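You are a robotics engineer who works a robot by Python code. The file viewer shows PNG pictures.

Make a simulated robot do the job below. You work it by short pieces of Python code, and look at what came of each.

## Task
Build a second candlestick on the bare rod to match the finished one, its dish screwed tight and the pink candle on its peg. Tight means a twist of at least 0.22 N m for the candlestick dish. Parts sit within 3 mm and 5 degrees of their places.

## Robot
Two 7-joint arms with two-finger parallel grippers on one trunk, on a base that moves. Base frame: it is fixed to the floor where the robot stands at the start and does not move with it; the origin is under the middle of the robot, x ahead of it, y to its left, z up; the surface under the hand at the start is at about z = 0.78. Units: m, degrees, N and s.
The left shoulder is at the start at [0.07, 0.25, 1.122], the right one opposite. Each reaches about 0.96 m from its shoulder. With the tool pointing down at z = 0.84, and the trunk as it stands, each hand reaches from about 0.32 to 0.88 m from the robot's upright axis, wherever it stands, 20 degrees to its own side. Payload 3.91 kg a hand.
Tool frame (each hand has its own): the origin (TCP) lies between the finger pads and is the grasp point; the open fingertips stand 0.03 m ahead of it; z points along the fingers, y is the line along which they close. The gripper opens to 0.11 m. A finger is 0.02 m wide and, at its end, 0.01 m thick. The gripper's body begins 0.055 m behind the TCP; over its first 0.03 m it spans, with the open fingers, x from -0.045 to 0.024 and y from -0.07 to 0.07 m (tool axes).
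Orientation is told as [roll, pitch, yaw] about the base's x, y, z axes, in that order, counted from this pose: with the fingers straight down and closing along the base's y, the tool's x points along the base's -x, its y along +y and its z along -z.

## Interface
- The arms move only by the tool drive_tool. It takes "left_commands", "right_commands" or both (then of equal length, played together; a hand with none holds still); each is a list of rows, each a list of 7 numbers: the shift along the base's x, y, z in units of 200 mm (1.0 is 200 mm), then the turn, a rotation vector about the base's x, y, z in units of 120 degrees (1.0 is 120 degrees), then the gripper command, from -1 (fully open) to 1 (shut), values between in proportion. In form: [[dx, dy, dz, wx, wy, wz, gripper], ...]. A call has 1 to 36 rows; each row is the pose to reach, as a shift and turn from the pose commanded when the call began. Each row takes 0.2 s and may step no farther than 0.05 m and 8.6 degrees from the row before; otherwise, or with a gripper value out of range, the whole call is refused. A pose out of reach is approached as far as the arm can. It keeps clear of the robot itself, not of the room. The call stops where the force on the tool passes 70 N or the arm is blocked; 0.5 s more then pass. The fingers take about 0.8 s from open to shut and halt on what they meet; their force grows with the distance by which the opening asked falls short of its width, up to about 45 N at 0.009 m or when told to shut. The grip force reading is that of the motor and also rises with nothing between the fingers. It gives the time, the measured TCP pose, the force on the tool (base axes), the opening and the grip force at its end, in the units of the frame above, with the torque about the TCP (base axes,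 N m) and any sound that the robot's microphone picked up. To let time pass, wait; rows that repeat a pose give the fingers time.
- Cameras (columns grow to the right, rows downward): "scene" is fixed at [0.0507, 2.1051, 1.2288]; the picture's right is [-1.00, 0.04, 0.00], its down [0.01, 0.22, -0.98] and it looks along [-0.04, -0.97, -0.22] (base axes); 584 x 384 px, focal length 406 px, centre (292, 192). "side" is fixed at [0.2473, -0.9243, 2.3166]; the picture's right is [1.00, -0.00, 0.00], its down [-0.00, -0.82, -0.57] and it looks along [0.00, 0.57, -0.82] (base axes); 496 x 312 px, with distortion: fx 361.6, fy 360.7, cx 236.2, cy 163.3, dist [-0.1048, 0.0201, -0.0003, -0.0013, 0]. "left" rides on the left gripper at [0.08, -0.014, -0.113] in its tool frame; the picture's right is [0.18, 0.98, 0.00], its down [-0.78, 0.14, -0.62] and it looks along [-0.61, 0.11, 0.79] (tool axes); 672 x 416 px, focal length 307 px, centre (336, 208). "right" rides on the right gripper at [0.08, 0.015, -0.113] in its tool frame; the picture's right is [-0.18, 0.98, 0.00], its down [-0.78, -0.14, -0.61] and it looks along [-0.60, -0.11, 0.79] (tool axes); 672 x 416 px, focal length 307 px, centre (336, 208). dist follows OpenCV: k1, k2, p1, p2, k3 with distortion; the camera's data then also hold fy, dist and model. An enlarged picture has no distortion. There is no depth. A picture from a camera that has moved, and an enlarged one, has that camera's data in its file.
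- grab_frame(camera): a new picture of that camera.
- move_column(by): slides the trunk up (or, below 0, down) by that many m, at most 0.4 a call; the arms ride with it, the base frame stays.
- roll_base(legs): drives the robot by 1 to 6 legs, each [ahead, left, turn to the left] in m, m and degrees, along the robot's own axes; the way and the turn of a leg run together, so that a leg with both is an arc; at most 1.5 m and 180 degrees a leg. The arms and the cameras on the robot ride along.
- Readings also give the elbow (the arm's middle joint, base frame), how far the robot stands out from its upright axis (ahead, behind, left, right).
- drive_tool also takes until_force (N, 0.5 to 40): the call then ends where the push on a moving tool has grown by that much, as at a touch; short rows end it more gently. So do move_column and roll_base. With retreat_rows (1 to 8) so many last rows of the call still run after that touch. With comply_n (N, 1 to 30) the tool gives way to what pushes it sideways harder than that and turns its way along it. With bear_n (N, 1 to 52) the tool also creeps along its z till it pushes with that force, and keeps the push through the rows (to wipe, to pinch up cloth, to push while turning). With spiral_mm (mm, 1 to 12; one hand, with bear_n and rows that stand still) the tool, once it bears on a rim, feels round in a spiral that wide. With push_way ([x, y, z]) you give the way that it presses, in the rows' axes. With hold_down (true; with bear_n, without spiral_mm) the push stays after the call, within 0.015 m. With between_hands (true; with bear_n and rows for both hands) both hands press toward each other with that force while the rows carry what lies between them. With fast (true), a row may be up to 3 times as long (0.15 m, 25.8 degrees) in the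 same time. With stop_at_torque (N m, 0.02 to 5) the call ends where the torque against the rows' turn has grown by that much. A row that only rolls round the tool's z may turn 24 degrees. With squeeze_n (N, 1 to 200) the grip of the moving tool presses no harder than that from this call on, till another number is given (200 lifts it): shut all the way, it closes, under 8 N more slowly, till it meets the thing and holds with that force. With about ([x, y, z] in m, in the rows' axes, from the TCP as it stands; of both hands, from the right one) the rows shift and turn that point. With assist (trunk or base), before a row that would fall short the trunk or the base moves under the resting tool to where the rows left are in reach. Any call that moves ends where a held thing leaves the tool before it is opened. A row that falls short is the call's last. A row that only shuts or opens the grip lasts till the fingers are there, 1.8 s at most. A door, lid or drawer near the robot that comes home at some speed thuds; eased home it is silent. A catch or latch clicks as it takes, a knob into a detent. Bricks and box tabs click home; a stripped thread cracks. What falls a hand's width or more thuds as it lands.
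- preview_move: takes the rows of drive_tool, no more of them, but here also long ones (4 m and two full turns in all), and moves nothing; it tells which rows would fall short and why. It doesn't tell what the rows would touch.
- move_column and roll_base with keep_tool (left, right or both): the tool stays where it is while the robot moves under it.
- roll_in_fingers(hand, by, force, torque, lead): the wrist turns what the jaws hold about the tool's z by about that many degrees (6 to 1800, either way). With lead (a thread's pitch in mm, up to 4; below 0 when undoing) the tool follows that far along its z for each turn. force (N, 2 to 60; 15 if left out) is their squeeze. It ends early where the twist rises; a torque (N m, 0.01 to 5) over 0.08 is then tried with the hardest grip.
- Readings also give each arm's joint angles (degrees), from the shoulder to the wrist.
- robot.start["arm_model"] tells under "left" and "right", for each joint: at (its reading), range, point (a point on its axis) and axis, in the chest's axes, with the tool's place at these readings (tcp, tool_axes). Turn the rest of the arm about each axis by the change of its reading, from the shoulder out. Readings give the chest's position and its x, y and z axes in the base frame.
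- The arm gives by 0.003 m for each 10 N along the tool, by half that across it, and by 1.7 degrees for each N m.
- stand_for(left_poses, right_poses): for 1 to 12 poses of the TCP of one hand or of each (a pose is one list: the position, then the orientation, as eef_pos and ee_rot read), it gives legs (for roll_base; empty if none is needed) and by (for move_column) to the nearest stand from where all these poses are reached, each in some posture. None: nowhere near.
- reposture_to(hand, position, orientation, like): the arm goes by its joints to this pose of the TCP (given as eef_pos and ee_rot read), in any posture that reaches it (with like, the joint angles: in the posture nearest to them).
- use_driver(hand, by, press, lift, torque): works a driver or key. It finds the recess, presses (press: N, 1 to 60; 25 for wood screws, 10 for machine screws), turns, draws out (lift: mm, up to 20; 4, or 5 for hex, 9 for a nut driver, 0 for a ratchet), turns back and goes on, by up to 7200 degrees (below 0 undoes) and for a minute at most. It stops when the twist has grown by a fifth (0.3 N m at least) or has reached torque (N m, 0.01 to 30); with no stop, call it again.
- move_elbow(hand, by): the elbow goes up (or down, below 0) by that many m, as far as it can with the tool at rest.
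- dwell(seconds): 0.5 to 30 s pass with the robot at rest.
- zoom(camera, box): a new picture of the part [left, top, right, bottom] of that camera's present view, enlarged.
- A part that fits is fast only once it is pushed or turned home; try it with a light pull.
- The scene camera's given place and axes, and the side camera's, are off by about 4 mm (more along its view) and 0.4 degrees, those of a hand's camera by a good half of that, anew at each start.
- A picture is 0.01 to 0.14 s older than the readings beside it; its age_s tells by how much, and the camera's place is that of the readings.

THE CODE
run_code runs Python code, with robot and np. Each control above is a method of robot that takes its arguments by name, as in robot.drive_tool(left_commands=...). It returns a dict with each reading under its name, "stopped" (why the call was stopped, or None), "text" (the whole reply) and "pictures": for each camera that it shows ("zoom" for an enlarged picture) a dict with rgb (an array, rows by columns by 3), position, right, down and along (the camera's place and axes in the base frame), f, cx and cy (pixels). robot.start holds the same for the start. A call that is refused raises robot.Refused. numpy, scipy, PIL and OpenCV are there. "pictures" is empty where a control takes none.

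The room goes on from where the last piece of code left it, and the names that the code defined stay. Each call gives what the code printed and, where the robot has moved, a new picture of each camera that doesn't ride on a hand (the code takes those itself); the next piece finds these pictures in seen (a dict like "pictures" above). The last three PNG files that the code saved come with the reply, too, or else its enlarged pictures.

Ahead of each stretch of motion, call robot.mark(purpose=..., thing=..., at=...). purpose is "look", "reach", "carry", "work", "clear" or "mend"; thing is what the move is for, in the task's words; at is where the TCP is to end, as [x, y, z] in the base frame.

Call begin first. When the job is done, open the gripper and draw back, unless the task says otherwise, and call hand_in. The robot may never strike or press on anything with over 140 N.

Request:
begin()

```text
The code runs in /workdir/runs/start0.
time: 0.0
left_eef_pos: [0.5099, 0.3017, 1.0782]
left_ee_rot: [0.1, 0.1, 0.1]
left_force: [-0.4, 0.1, 0.2]
left_wrist_torque: [0.02, -0.03, -0.02]
left_grip_width: 0.1101
left_grasp_force: 0.0
left_joint angles: [84.8, 55.8, -59.5, 112.3, 97.5, -115.2, 57.3]
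left_elbow: [0.3098, 0.5697, 1.1116]
right_eef_pos: [0.3969, -0.1479, 1.1134]
right_ee_rot: [0.0, 0.0, 0.0]
right_force: [-0.3, -0.1, 0.3]
right_wrist_torque: [0.02, -0.03, 0.03]
right_grip_width: 0.1102
right_grasp_force: 0.0
right_joint angles: [91.6, 37.7, -58.1, 126.3, -68.2, 115.1, -86.2]
right_elbow: [0.3951, -0.4803, 1.1414]
trunk travel left (down, up): [-0.557, 0.383]
robot x, y, heading: [-0.0017, -0.0011, -0.1]
stands out: [0.566, 0.29, 0.655, 0.563]
chest position: [0.0047, 0.0001, 1.1206]
chest axes: [[1.0, 0.0, -0.0036], [0.0, 1.0, -0.0005], [0.0036, 0.0005, 1.0]]
at 0 s; pictures: scene, side
```

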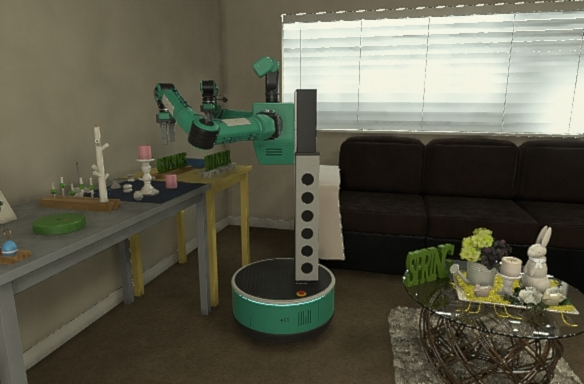

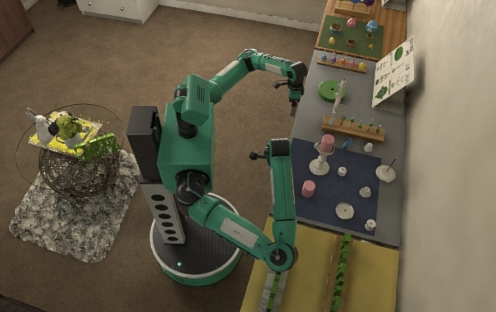

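```python
from PIL import Image
def sv(p,n):
    Image.fromarray(p['rgb']).save(n)
print(robot.start.keys())
z=robot.zoom(camera='side',box=[285,120,415,245]); zs=z['pictures']['zoom']; sv(zs,'a.png'); print({k:v for k,v in zs.items() if k!='rgb'}, zs['rgb'].shape)
z=robot.zoom(camera='scene',box=[80,120,210,220]); zc=z['pictures']['zoom']; sv(zc,'b.png'); print({k:v for k,v in zc.items() if k!='rgb'}, zc['rgb'].shape)
r=robot.grab_frame(camera='right'); r0=r['pictures']['right']; sv(r0,'c.png'); print({k:v for k,v in r0.items() if k!='rgb'})
print(r['text'])
```

```text
dict_keys(['stopped', 'text', 'time', 'left_eef_pos', 'left_ee_rot', 'left_force', 'left_wrist_torque', 'left_grip_width', 'left_grasp_force', 'left_joint angles', 'left_elbow', 'right_eef_pos', 'right_ee_rot', 'right_force', 'right_wrist_torque', 'right_grip_width', 'right_grasp_force', 'right_joint angles', 'right_elbow', 'trunk travel left (down, up)', 'robot x, y, heading', 'stands out', 'chest position', 'chest axes', 'pictures', 'arm_model'])
{'position': array([ 0.2473, -0.9243,  2.3166]), 'right': array([ 1.e+00, -3.e-04,  0.e+00]), 'down': array([-3.000e-04, -8.190e-01, -5.738e-01]), 'along': array([ 2.000e-04,  5.738e-01, -8.190e-01]), 'f': 870.9, 'cx': -33.8, 'cy': 107.4, 'age_s': 0.072} (312, 496, 3)
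{'position': array([0.0507, 2.1051, 1.2288]), 'right': array([-0.999 ,  0.0443,  0.    ]), 'down': array([ 0.0098,  0.22  , -0.9755]), 'along': array([-0.0432, -0.9745, -0.2202]), 'f': 1558.3, 'cx': 856.5, 'cy': 276.5, 'age_s': 0.084} (384, 584, 3)
{'position': array([ 0.3166, -0.1338,  1.2257]), 'right': array([ 0.1764,  0.9843, -0.0013]), 'down': array([ 0.7762, -0.1383,  0.6152]), 'along': array([ 0.6054, -0.1096, -0.7884]), 'f': 307.1, 'cx': 336.0, 'cy': 208.0, 'age_s': 0.039}
taken
at 0 s; pictures: a.png, b.png, c.png
```

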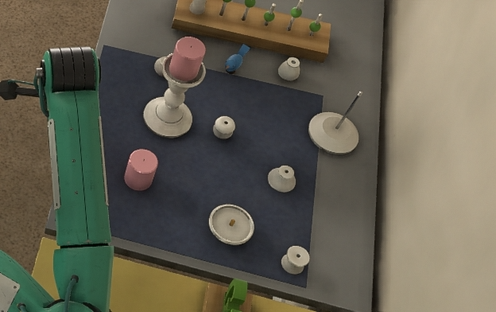

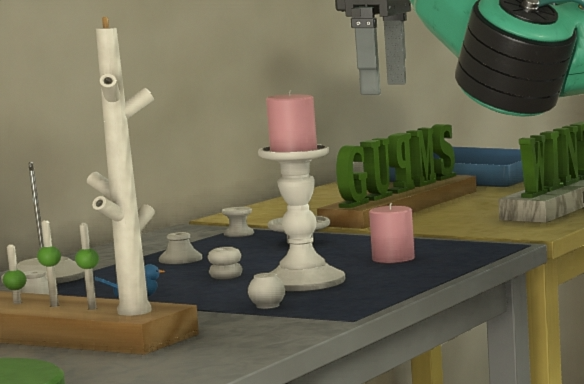

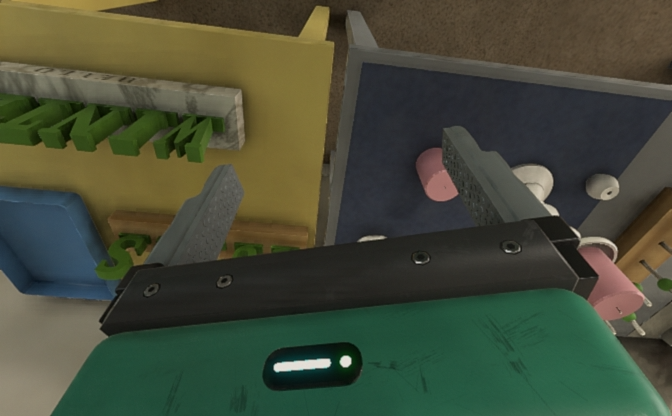

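```python
def zm(cam,box,n=None,scale=1):
    z=robot.zoom(camera=cam,box=list(box))['pictures']['zoom']
    if n:
        im=Image.fromarray(z['rgb'])
        if scale!=1: im=im.resize((int(im.width*scale),int(im.height*scale)),Image.BICUBIC)
        im.save(n)
    return z
s1=zm('scene',[115,140,185,204],'a.png',2)
s2=zm('scene',[66,150,146,206],'b.png',2)
r=robot.grab_frame(camera='left'); l0=r['pictures']['left']; sv(l0,'c.png')
for z in (s1,s2,l0): print({k:v for k,v in z.items() if k!='rgb'})
```

```text
{'position': array([0.0507, 2.1051, 1.2288]), 'right': array([-0.999 ,  0.0443,  0.    ]), 'down': array([ 0.0098,  0.22  , -0.9755]), 'along': array([-0.0432, -0.9745, -0.2202]), 'f': 2434.8, 'cx': 1144.0, 'cy': 312.0, 'age_s': 0.084}
{'position': array([0.0507, 2.1051, 1.2288]), 'right': array([-0.999 ,  0.0443,  0.    ]), 'down': array([ 0.0098,  0.22  , -0.9755]), 'along': array([-0.0432, -0.9745, -0.2202]), 'f': 2782.6, 'cx': 1567.4, 'cy': 288.0, 'age_s': 0.084}
{'position': array([0.4301, 0.2881, 1.1906]), 'right': array([-1.786e-01,  9.839e-01,  6.000e-04]), 'down': array([0.7763, 0.1406, 0.6145]), 'along': array([ 0.6046,  0.1102, -0.7888]), 'f': 307.1, 'cx': 336.0, 'cy': 208.0, 'age_s': 0.042}
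at 0 s; pictures: a.png, b.png, c.png
```

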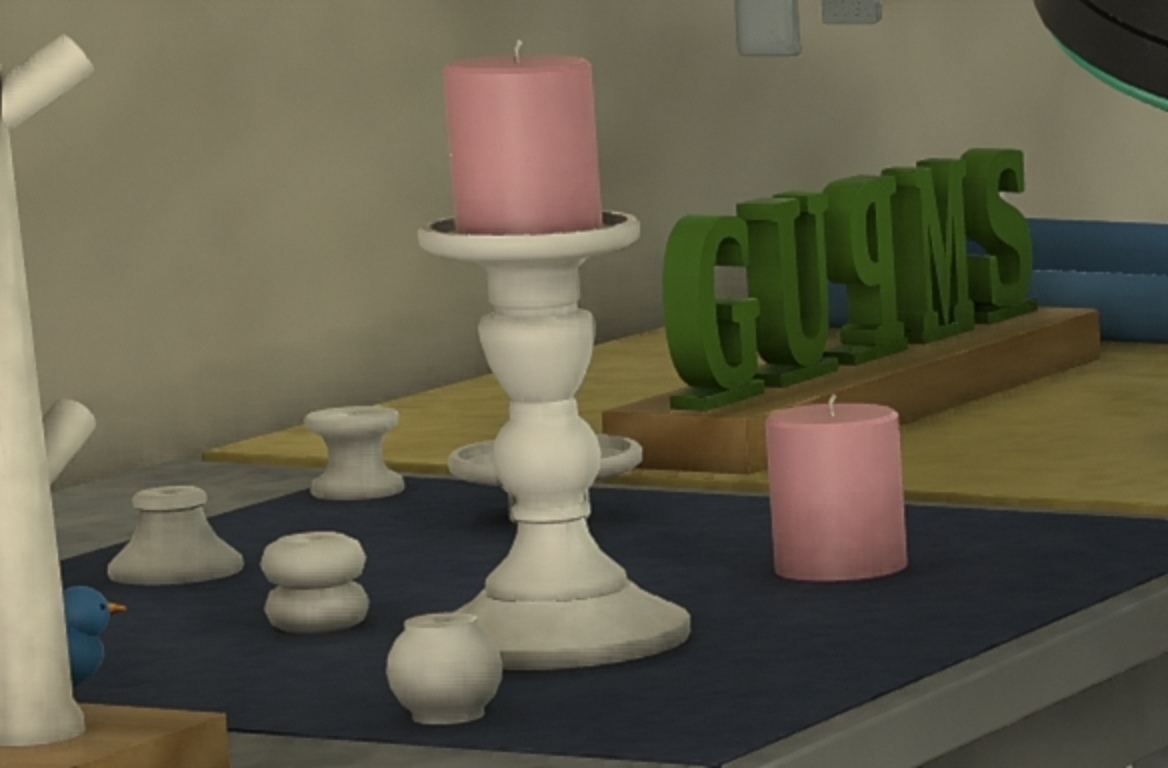

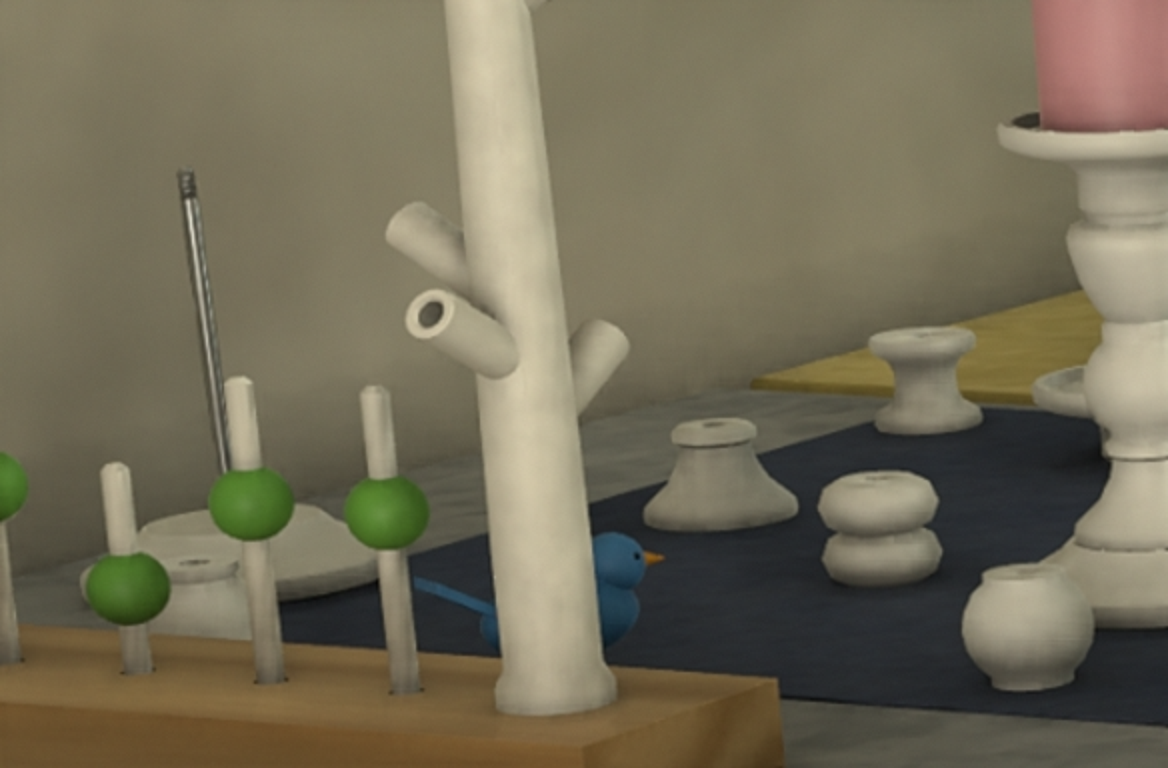

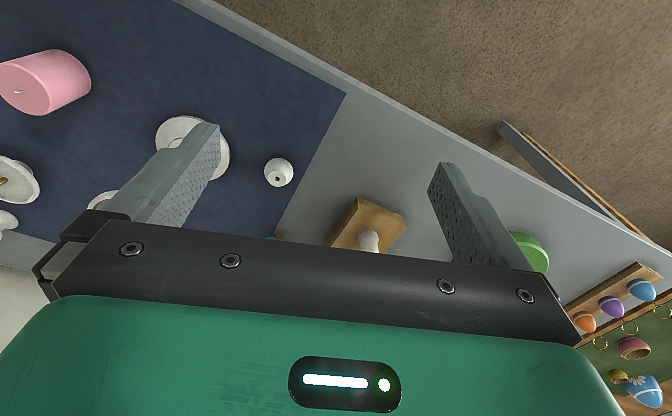

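```python
d1=zm('side',[345,130,410,185],'a.png',2)
d2=zm('side',[295,130,360,185],'b.png',2)
d3=zm('side',[325,180,395,235],'c.png',2)
for z in (d1,d2,d3): print({k:v for k,v in z.items() if k!='rgb'})
```

```text
{'position': array([ 0.2473, -0.9243,  2.3166]), 'right': array([ 1.e+00, -3.e-04,  0.e+00]), 'down': array([-3.000e-04, -8.190e-01, -5.738e-01]), 'along': array([ 2.000e-04,  5.738e-01, -8.190e-01]), 'f': 1990.0, 'cx': -546.3, 'cy': 188.4, 'age_s': 0.072}
{'position': array([ 0.2473, -0.9243,  2.3166]), 'right': array([ 1.e+00, -3.e-04,  0.e+00]), 'down': array([-3.000e-04, -8.190e-01, -5.738e-01]), 'along': array([ 2.000e-04,  5.738e-01, -8.190e-01]), 'f': 2012.5, 'cx': -265.9, 'cy': 188.4, 'age_s': 0.072}
{'position': array([ 0.2473, -0.9243,  2.3166]), 'right': array([ 1.e+00, -3.e-04,  0.e+00]), 'down': array([-3.000e-04, -8.190e-01, -5.738e-01]), 'along': array([ 2.000e-04,  5.738e-01, -8.190e-01]), 'f': 1977.2, 'cx': -442.7, 'cy': -92.2, 'age_s': 0.072}
at 0 s; pictures: a.png, b.png, c.png
```

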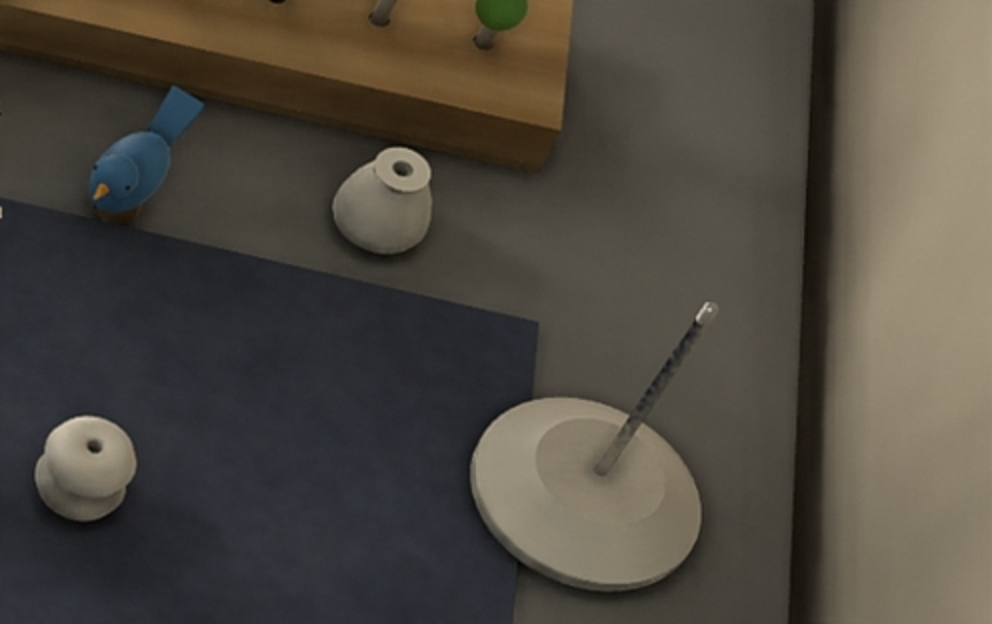

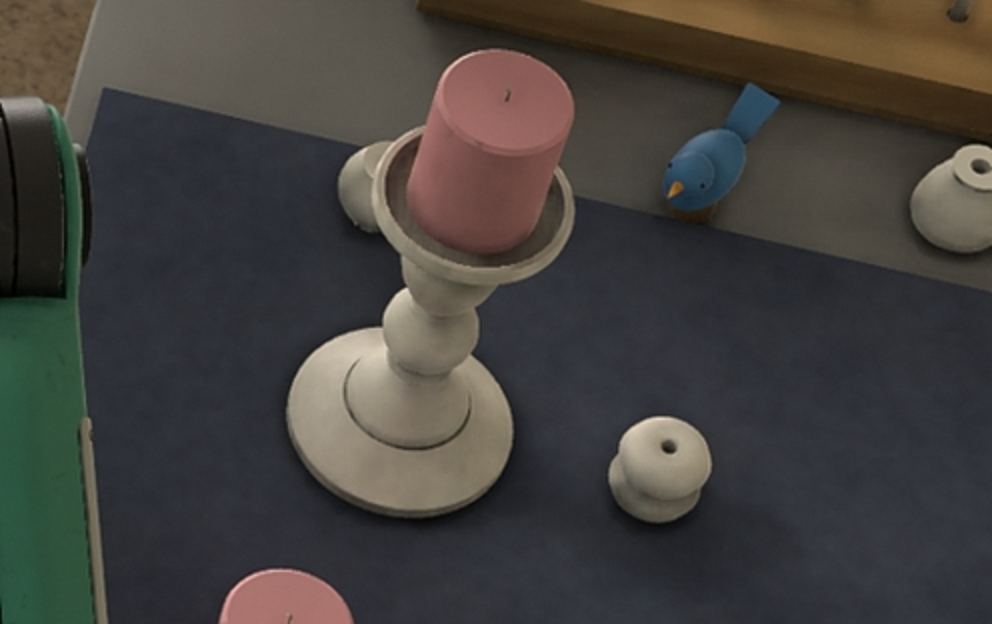

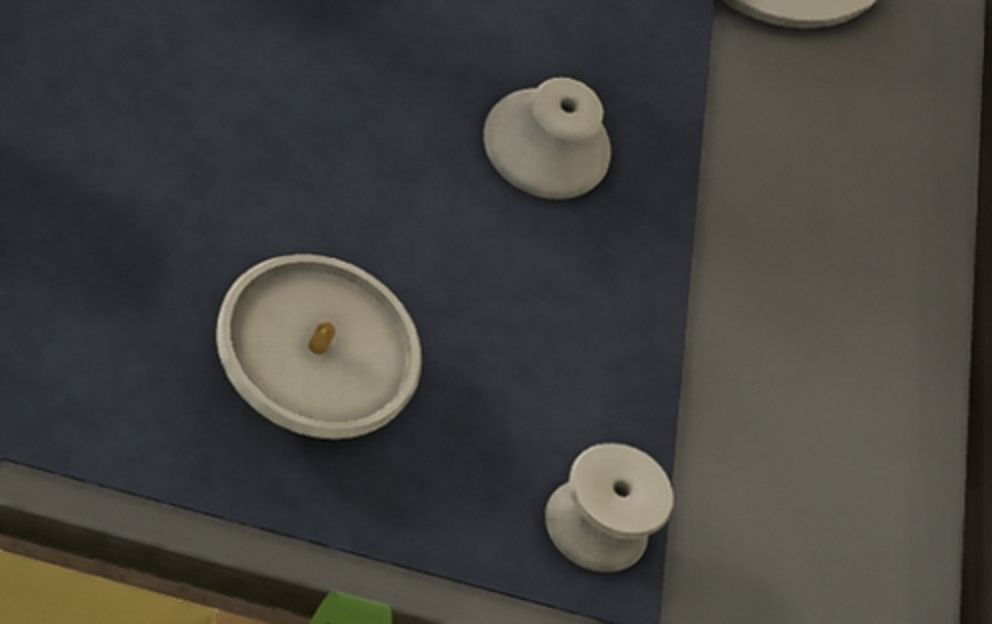

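```python
def ray(p,u,v):
    d=np.array(p['along'])+np.array(p['right'])*(u-p['cx'])/p['f']+np.array(p['down'])*(v-p['cy'])/p['f']
    return np.array(p['position']),d/np.linalg.norm(d)
def proj(p,X):
    X=np.asarray(X,float)-np.array(p['position'])
    z=X@np.array(p['along'])
    return np.stack([p['cx']+p['f']*(X@np.array(p['right']))/z,p['cy']+p['f']*(X@np.array(p['down']))/z],-1)
def onz(p,u,v,z):
    o,d=ray(p,u,v); return o+d*(z-o[2])/d[2]
def tri(obs):
    A=np.zeros((3,3));b=np.zeros(3);R=[]
    for p,u,v in obs:
        o,d=ray(p,u,v);M=np.eye(3)-np.outer(d,d);A+=M;b+=M@o;R.append((o,M))
    X=np.linalg.solve(A,b)
    return X,[round(1000*np.linalg.norm(M@(X-o)),1) for o,M in R]
np.set_printoptions(precision=4,suppress=True)
print('rod tip',tri([(s2,186/2,170/2),(d1,710/2,307/2)]))
print('bell top',tri([(s1,170/2,491/2),(d3,568/2,104/2)]))
print('spool top',tri([(s1,351/2,411/2),(d3,622/2,488/2)]))
print('double top',tri([(s1,313/2,537/2),(d2,668/2,446/2)]))
print('urn top',tri([(s2,195/2,562/2),(d1,402/2,168/2)]))
print('ball top',tri([(s1,441/2,620/2),(l0,277,179),(r0,606,189)]))
print('fin candle top',tri([(s1,518/2,63/2),(d2,507/2,101/2)]))
print('candle top',tri([(s1,832/2,414/2),(zs,143,163.5)]))
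print('rod base',onz(d1,601/2,470/2,0.80))
print('dish',onz(d3,319/2,345/2,0.805))
l1=zm('left',[230,140,330,204],'a.png',1.5)
r1=zm('right',[500,150,640,260],'b.png',1.5)
s3=zm('scene',[125,150,170,202]); 
Image.fromarray(s1['rgb']).crop((180,90,360,370)).resize((900,1400),Image.BICUBIC).save('c.png')
```

```text
rod tip (array([1.0211, 0.0809, 0.9322]), [np.float64(1.6), np.float64(1.6)])
bell top (array([ 0.8868, -0.0292,  0.8162]), [np.float64(1.4), np.float64(1.4)])
spool top (array([ 0.8702, -0.2142,  0.818 ]), [np.float64(0.5), np.float64(0.5)])
double top (array([0.785 , 0.0864, 0.8186]), [np.float64(1.4), np.float64(1.4)])
urn top (array([0.9566, 0.2416, 0.8234]), [np.float64(1.8), np.float64(1.8)])
ball top (array([0.6771, 0.248 , 0.8158]), [np.float64(3.1), np.float64(2.8), np.float64(5.8)])
fin candle top (array([0.6749, 0.1224, 1.0193]), [np.float64(2.2), np.float64(2.2)])
candle top (array([ 0.5964, -0.0299,  0.8473]), [np.float64(0.4), np.float64(0.4)])
rod base [1.0229 0.0859 0.8   ]
dish [ 0.7615 -0.1412  0.805 ]
at 0 s; pictures: a.png, b.png, c.png
```

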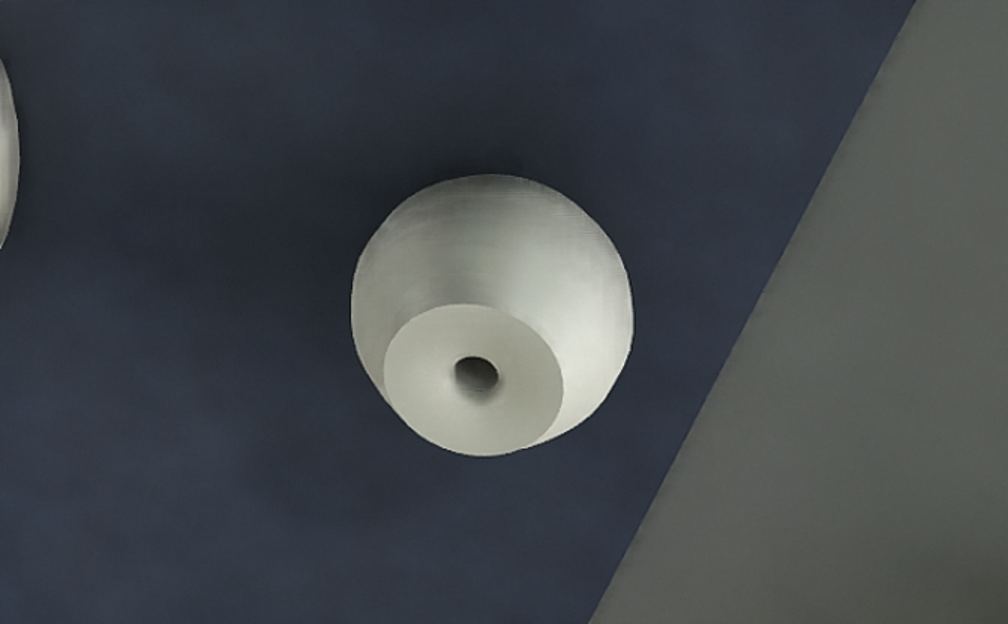

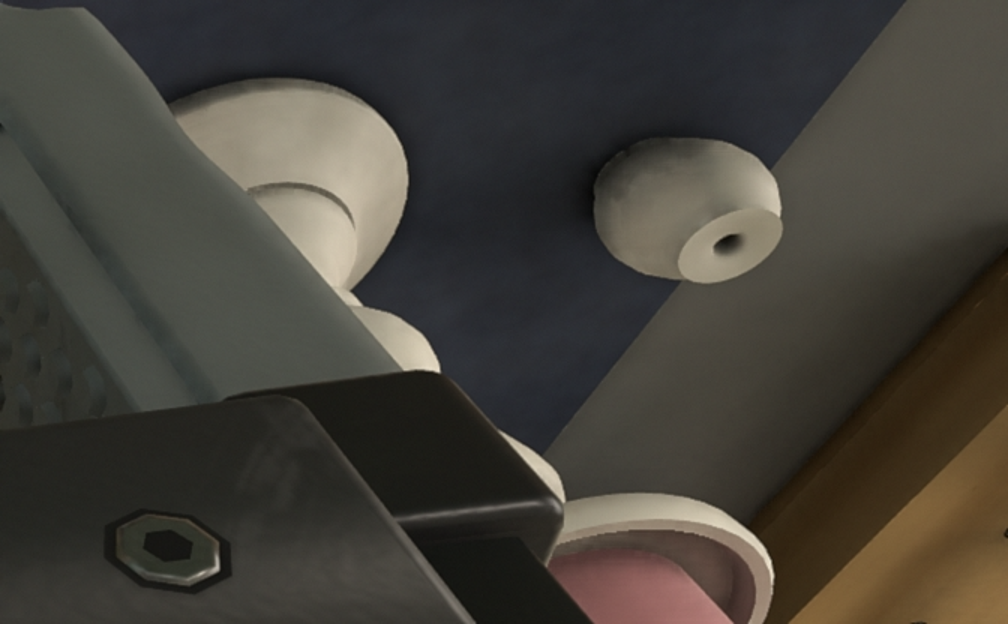

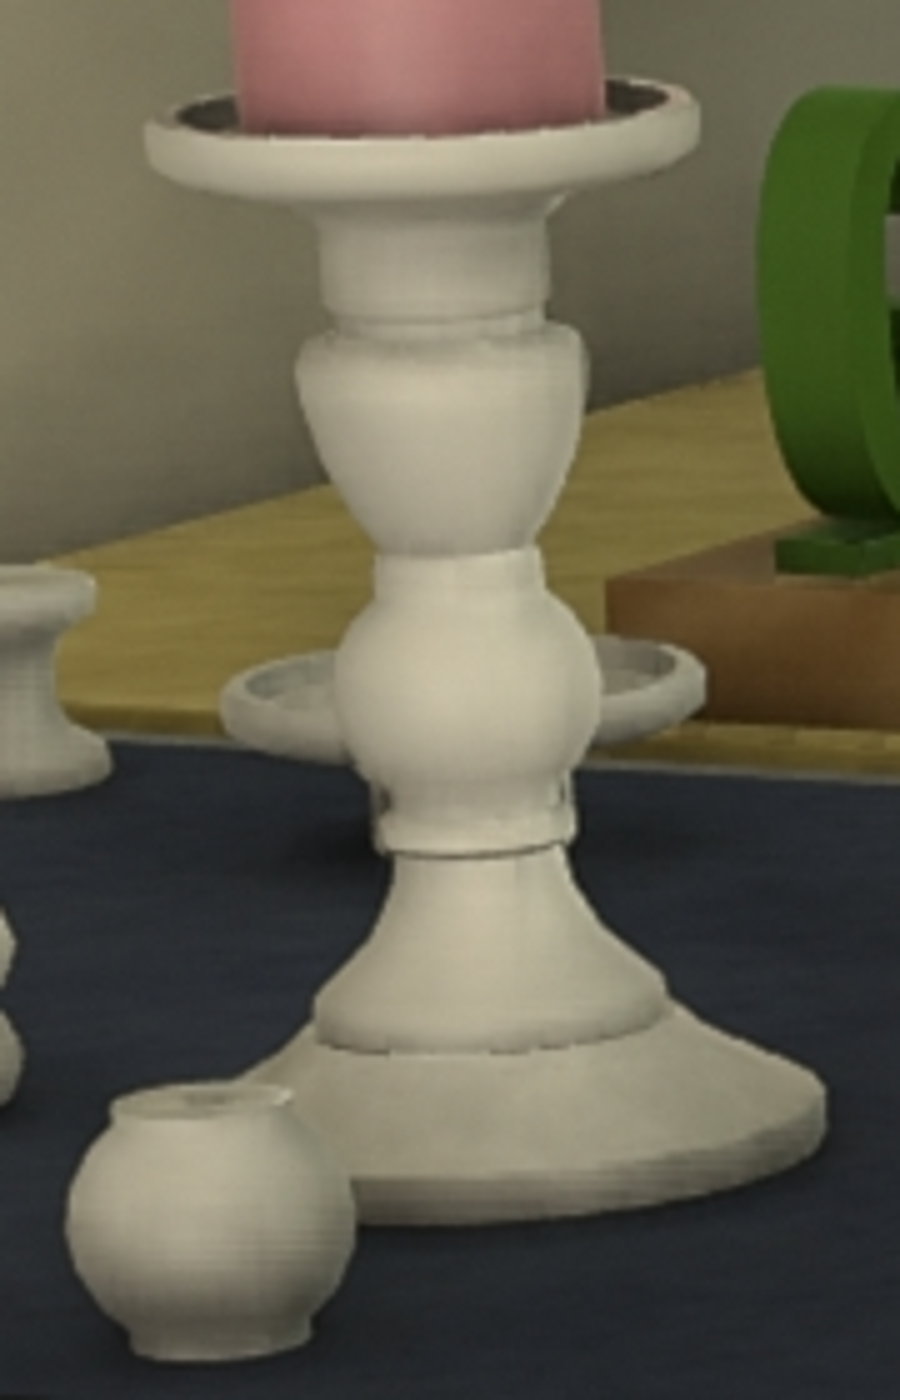

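```python
import pprint
pprint.pprint(robot.start['arm_model'],width=160)
print('back edge',onz(d1,815/2,0,0.78),onz(d1,790/2,312,0.78),onz(d3,982/2,0,0.78),onz(d3,953/2,312,0.78))
print('front edge',onz(zs,110,0,0.78),onz(zs,45,228,0.78), onz(l0,215,0,0.78),onz(l0,672,262,0.78))
print('right edge',onz(zs,45,228,0.78),onz(zs,370,310,0.78))
print('mat',onz(l0,346,93,0.78),onz(d2,104/2,88/2,0.78),onz(d1,539/2,322/2,0.78),onz(r0,363,62,0.78))
print('mat corner',tri([(l0,346,93),(d2,104/2,88/2),(s1,722/2,768/2)]))
g1=zm('scene',[120,40,360,350],'a.png',2)
g2=zm('side',[270,20,430,160],'b.png',2)
g3=zm('side',[120,30,330,300],'c.png',2)
```

```text
{'left': {'at': [84.76, 55.81, -59.49, 112.3, 97.46, -115.2, 57.35],
          'axis': [[0.0, -1.0, -0.0005],
                   [0.0877, -0.0005, 0.9962],
                   [-0.5598, -0.8272, 0.0488],
                   [0.3428, -0.2848, -0.8952],
                   [-0.4856, 0.7621, -0.4284],
                   [-0.8419, -0.5396, -0.0057],
                   [-0.0063, -0.0007, 1.0]],
          'point': [[0.066, 0.1738, 0.0007],
                    [0.0659, 0.2494, 0.0007],
                    [0.1331, 0.3487, -0.0052],
                    [0.305, 0.5706, -0.01],
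                    [0.3785, 0.492, 0.0432],
                    [0.5007, 0.3003, 0.151],
                    [0.501, 0.3003, 0.096]],
          'range': [[-66.0, 170.0], [-23.0, 147.0], [-147.0, 147.0], [2.0, 144.0], [-164.0, 164.0], [-115.0, 115.0], [-172.0, 172.0]],
          'slides': [False, False, False, False, False, False, False],
          'tcp': [0.5019, 0.3004, -0.039],
          'tool_axes': [[-1.0, -0.0001, -0.0063], [-0.0001, 1.0, 0.0007], [0.0063, 0.0007, -1.0]]},
 'right': {'at': [91.55, 37.74, -58.12, 126.3, -68.25, 115.12, -86.21],
           'axis': [[0.0, -1.0, -0.0005],
                    [0.0307, 0.0005, -0.9995],
                    [0.7904, -0.6122, 0.024],
                    [-0.3492, -0.418, 0.8386],
                    [-0.0622, 0.9033, 0.4244],
                    [-0.9978, -0.0657, -0.0064],
                    [0.0063, 0.0003, -1.0]],
           'point': [[0.066, -0.175, 0.0005],
                     [0.066, -0.2506, 0.0004],
                     [0.1608, -0.324, 0.0033],
                     [0.3922, -0.482, 0.0209],
                     [0.4035, -0.377, 0.078],
                     [0.3878, -0.1497, 0.1848],
                     [0.3882, -0.1497, 0.1298]],
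           'range': [[-66.0, 170.0], [-23.0, 147.0], [-147.0, 147.0], [2.0, 144.0], [-164.0, 164.0], [-115.0, 115.0], [-172.0, 172.0]],
           'slides': [False, False, False, False, False, False, False],
           'tcp': [0.3891, -0.1496, -0.0052],
           'tool_axes': [[-1.0, 0.0003, -0.0063], [0.0003, 1.0, 0.0003], [0.0063, 0.0003, -1.0]]}}
back edge [1.2109 0.3843 0.78  ] [1.0981 0.0157 0.78  ] [1.1056 0.0486 0.78  ] [ 1.0105 -0.2576  0.78  ]
front edge [0.5869 0.4614 0.78  ] [ 0.4023 -0.137   0.78  ] [0.4809 0.1611 0.78  ] [0.7596 1.0195 0.78  ]
right edge [ 0.4023 -0.137   0.78  ] [ 0.9955 -0.3062  0.78  ]
mat [0.5543 0.3242 0.78  ] [0.5598 0.3252 0.78  ] [1.0243 0.1839 0.78  ] [ 0.4205 -0.1162  0.78  ]
mat corner (array([0.5567, 0.325 , 0.7781]), [np.float64(1.9), np.float64(3.5), np.float64(1.7)])
at 0 s; pictures: a.png, b.png, c.png
```

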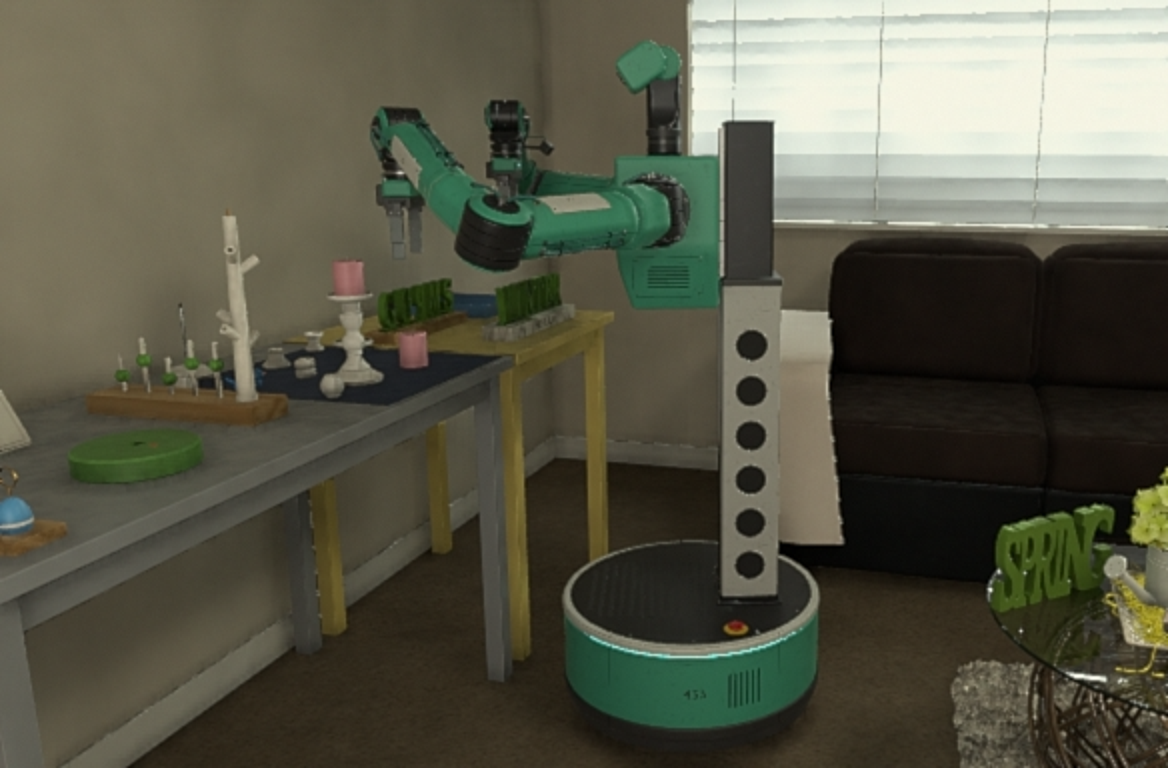

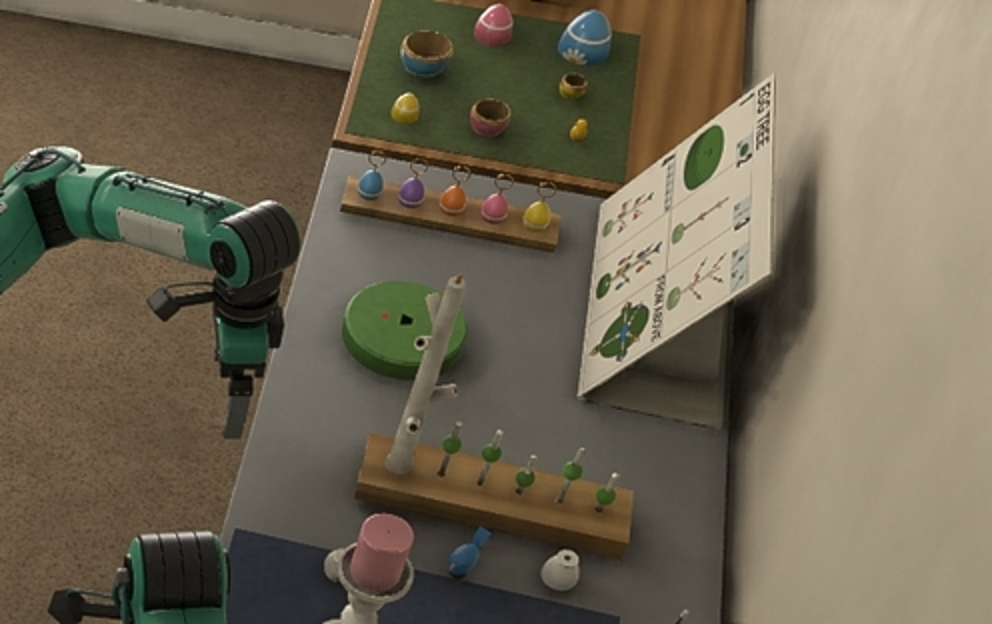

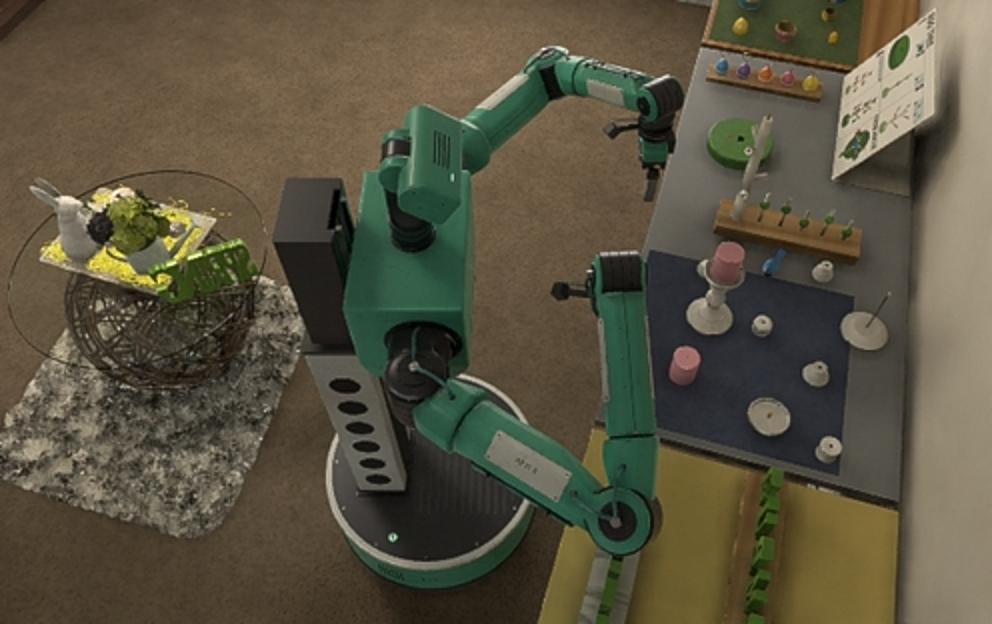

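```python
TH=np.radians(-16.8); U=np.array([np.cos(TH),np.sin(TH),0]); V=np.array([-np.sin(TH),np.cos(TH),0]); Z=np.array([0,0,1.])
uv=lambda X: np.array([X@U,X@V,X[2]])
W=lambda u,v,z: u*U+v*V+z*Z
g4=zm('scene',[90,230,260,340],'a.png',2)
print('wall foot',uv(onz(g1,555/2,458/2,0)),uv(onz(g1,200/2,735/2,0)))
print('leg foot',onz(g1,499/2,681/2,0),uv(onz(g1,499/2,681/2,0)))
T=tri([(g1,227/2,210/2),(g2,459/2,277/2)]);print('tree top',T,uv(T[0]))
T=tri([(g1,120/2,357/2),(g2,615/2,475/2)]);print('twig top',T,uv(T[0]))
T=tri([(g1,141/2,339/2),(g2,579/2,450/2)]);print('twig top',T,uv(T[0]))
print('rack',uv(onz(d1,542/2,170/2,0.78)),uv(onz(d2,418/2,12/2,0.78)))
print('bird',uv(onz(d1,115/2,180/2,0.82)),uv(onz(d1,188/2,95/2,0.81)))
print('sign',uv(onz(g2,580/2,397/2,0.78)),uv(onz(g2,722/2,427/2,0.78)))
# profile of the finished stick from crop coordinates
C=np.array([0.6749,0.1224])
def prof(p,C,pl,pr):
    out=[]
    for (a,b) in (pl,pr):
        o,d=ray(p,a,b); t=((C-o[:2])@d[:2])/(d[:2]@d[:2]); out.append(o+t*d)
    return round(1000*np.linalg.norm(out[0][:2]-out[1][:2]),1), round((out[0][2]+out[1][2])/2,4)
cc=lambda x,y:(180+x/5,90+y/5)
for n,a,b in [('dish rim top',(146,122),(700,100)),('dish rim low',(148,160),(700,135)),('hub top',(318,225),(548,215)),('hub low',(323,303),(550,295)),('urn max',(297,372),(588,360)),('urn low',(375,558),(540,548)),('ball eq',(333,692),(602,682)),('bell lip top',(378,822),(575,812)),('bell lip low',(380,845),(575,835)),('bell neck',(393,865),(568,855)),('bell mid',(375,930),(595,920)),('bell low',(315,1020),(668,1002))]:
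    print(n,prof(s1,C,cc(*a),cc(*b)))
Cb=np.array([0.6771,0.248])
for n,a,b in [('ball top',(110,1104),(292,1096)),('eq',(66,1225),(357,1217)),('low',(131,1345),(312,1337))]:
    print(n,prof(s1,Cb,cc(*a),cc(*b)))
Image.fromarray(s2['rgb']).crop((310,195,410,275)).resize((1000,800),Image.BICUBIC).save('b.png')
r=robot.preview_move(left_commands=[[0.5,0,-0.3,0,0,1.0,0]]); print(r)
```

```text
wall foot [ 1.0338 -1.6233  0.    ] [0.9877 0.4209 0.    ]
leg foot [ 0.4612 -0.0813  0.    ] [0.465  0.0555 0.    ]
tree top (array([0.7738, 0.4022, 1.1328]), [np.float64(1.0), np.float64(1.0)]) [0.6246 0.6087 1.1328]
twig top (array([1.0175, 0.3294, 0.8751]), [np.float64(3.1), np.float64(3.1)]) [0.8789 0.6094 0.8751]
twig top (array([0.9679, 0.3435, 0.9079]), [np.float64(0.4), np.float64(0.4)]) [0.8273 0.6086 0.9079]
rack [0.923  0.5665 0.78  ] [0.5817 0.5661 0.78  ]
bird [0.7181 0.4658 0.82  ] [0.7471 0.5373 0.81  ]
sign [0.8507 0.8384 0.78  ] [1.0398 0.837  0.78  ]
dish rim top (np.float64(84.3), np.float64(0.9533))
dish rim low (np.float64(84.1), np.float64(0.9474))
hub top (np.float64(35.1), np.float64(0.9355))
hub low (np.float64(34.7), np.float64(0.9226))
urn max (np.float64(44.5), np.float64(0.9116))
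urn low (np.float64(25.4), np.float64(0.8808))
ball eq (np.float64(41.4), np.float64(0.8586))
bell lip top (np.float64(30.4), np.float64(0.837))
bell lip low (np.float64(30.1), np.float64(0.8332))
bell neck (np.float64(27.0), np.float64(0.8298))
bell mid (np.float64(34.0), np.float64(0.819))
bell low (np.float64(54.7), np.float64(0.8046))
ball top (np.float64(26.2), np.float64(0.8181))
eq (np.float64(41.9), np.float64(0.799))
low (np.float64(26.2), np.float64(0.7799))
{'stopped': None, 'text': 'every row is in reach', 'every row is in reach': '', 'pictures': {}}
at 0 s; pictures: scene, side, a.png, b.png
```

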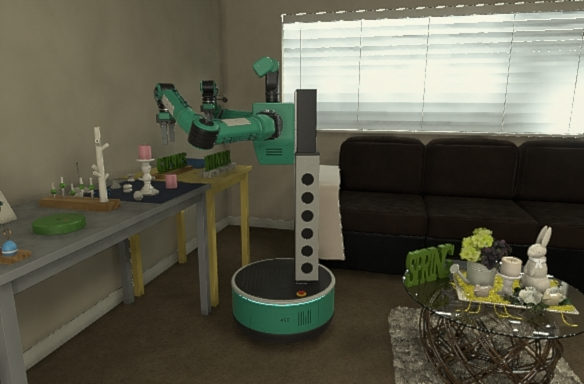

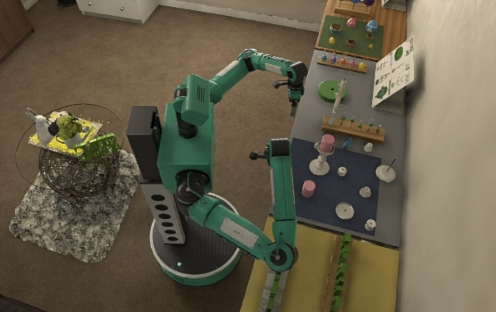

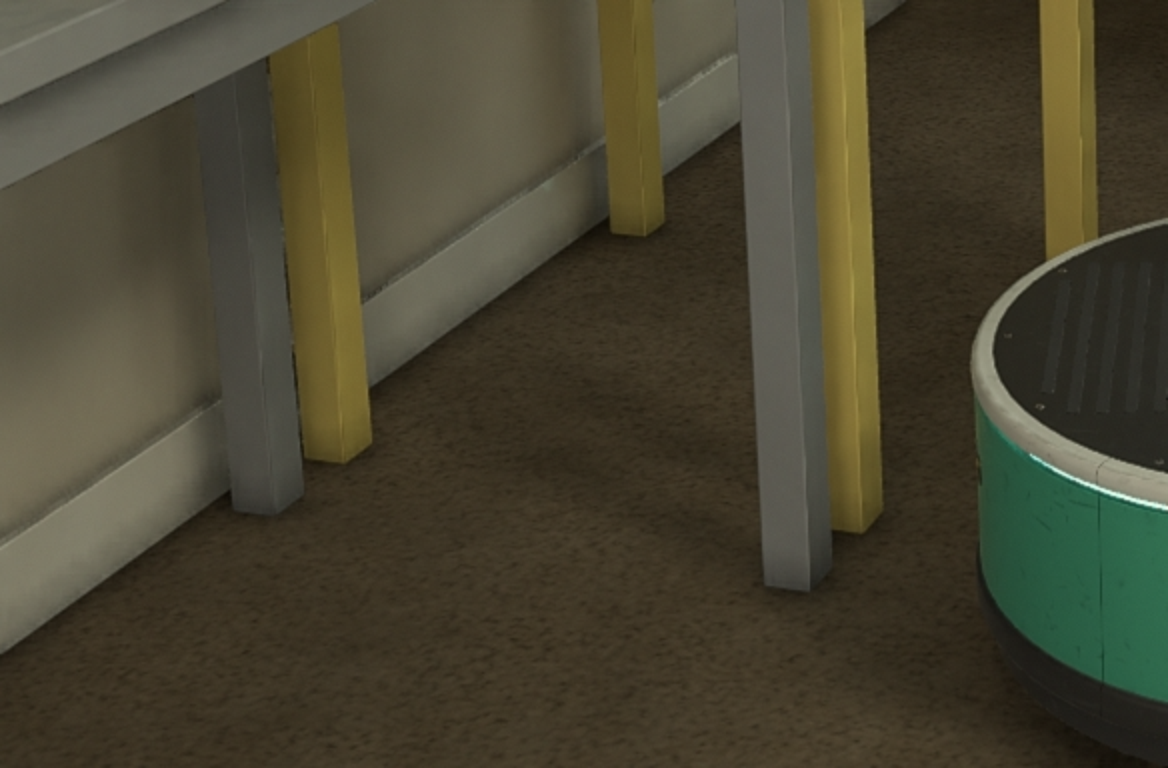

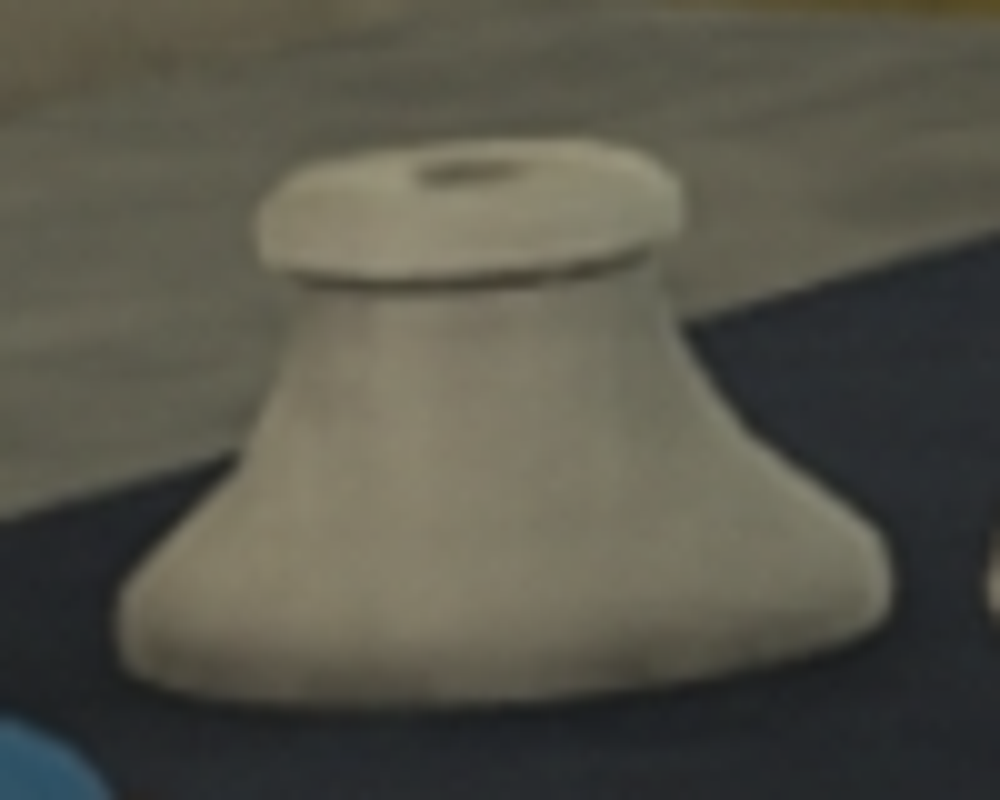

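```python
for a,b in [(0,655),(228,490),(372,387),(608,218),(810,591),(765,586),(832,570),(234,512),(275,515)]:
    print(uv(onz(g4,a/2,b/2,0)))
from scipy.spatial.transform import Rotation as Rot, Slerp
from scipy.optimize import least_squares
R0=np.diag([-1.,1,-1])
def Rof(rpy): return Rot.from_euler('xyz',rpy,degrees=True).as_matrix()@R0
def rpy(R): return Rot.from_matrix(R@R0).as_euler('xyz',degrees=True)
def Rz(a): return Rot.from_euler('z',a,degrees=True).as_matrix()
def ori(az,tilt):
    # az: compass direction of the tool's x (camera side); tilt: fingers lean toward az
    return Rof([0,tilt,az-180])
print(ori(0,30))
AM=robot.start['arm_model']
def fk(h,q,cp,cR):
    m=AM[h];R=np.eye(3);t=np.zeros(3);P=[]
    for i in range(7):
        a=np.array(m['axis'][i]);a=a/np.linalg.norm(a);p=np.array(m['point'][i])
        P.append(R@p+t)
        Ri=Rot.from_rotvec(a*np.radians(q[i]-m['at'][i])).as_matrix()
        t=t+R@(p-Ri@p);R=R@Ri
    P.append(R@np.array(m['tcp'])+t)
    return np.array(P)@cR.T+cp, cR@R@np.array(m['tool_axes']).T
def ik(h,pos,R,q0,cp,cR):
    rg=np.array(AM[h]['range']);q0=np.clip(q0,rg[:,0]+.01,rg[:,1]-.01)
    def f(q):
        P,Rt=fk(h,q,cp,cR)
        return np.r_[(P[-1]-pos)*1000,Rot.from_matrix(Rt@R.T).as_rotvec()*300,(q-q0)*0.02]
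    s=least_squares(f,q0,bounds=(rg[:,0],rg[:,1]))
    return s.x,np.linalg.norm(s.fun[:6])
ST=dict(robot.start)
cp=np.array(ST['chest position']);cR=np.array(ST['chest axes']).T
for h in('left','right'):
    P,Rt=fk(h,ST[h+'_joint angles'],cp,cR);print(P[3],P[-1],rpy(Rt))
print(tri([(l1,474/1.5,380/1.5),(r1,729/1.5,245/1.5),(s1,*cc(201,1100))]), onz(l1,474/1.5,380/1.5,0.818),onz(r1,729/1.5,245/1.5,0.818))
```

```text
[ 1.0486  0.3117 -0.    ]
[1.0474 0.0217 0.    ]
[ 1.0449 -0.1979  0.    ]
[ 1.04   -0.6472  0.    ]
[0.4511 0.0552 0.    ]
[0.4921 0.057  0.    ]
[0.4482 0.0181 0.    ]
[1.0158 0.0562 0.    ]
[0.9765 0.0519 0.    ]
[[ 0.866  0.     0.5  ]
 [ 0.    -1.     0.   ]
 [ 0.5    0.    -0.866]]
[0.3097 0.5707 1.1094] [0.5064 0.3003 1.0799] [-0.0032 -0.156  -0.0718]
[ 0.3971 -0.4817  1.1406] [ 0.3936 -0.1492  1.1145] [ 0.0202 -0.1704  0.0345]
(array([0.678 , 0.2494, 0.8187]), [np.float64(1.8), np.float64(1.8), np.float64(1.3)]) [0.6789 0.2475 0.818 ] [0.6775 0.2515 0.818 ]
at 0 s; pictures: none, as the robot has not moved
```

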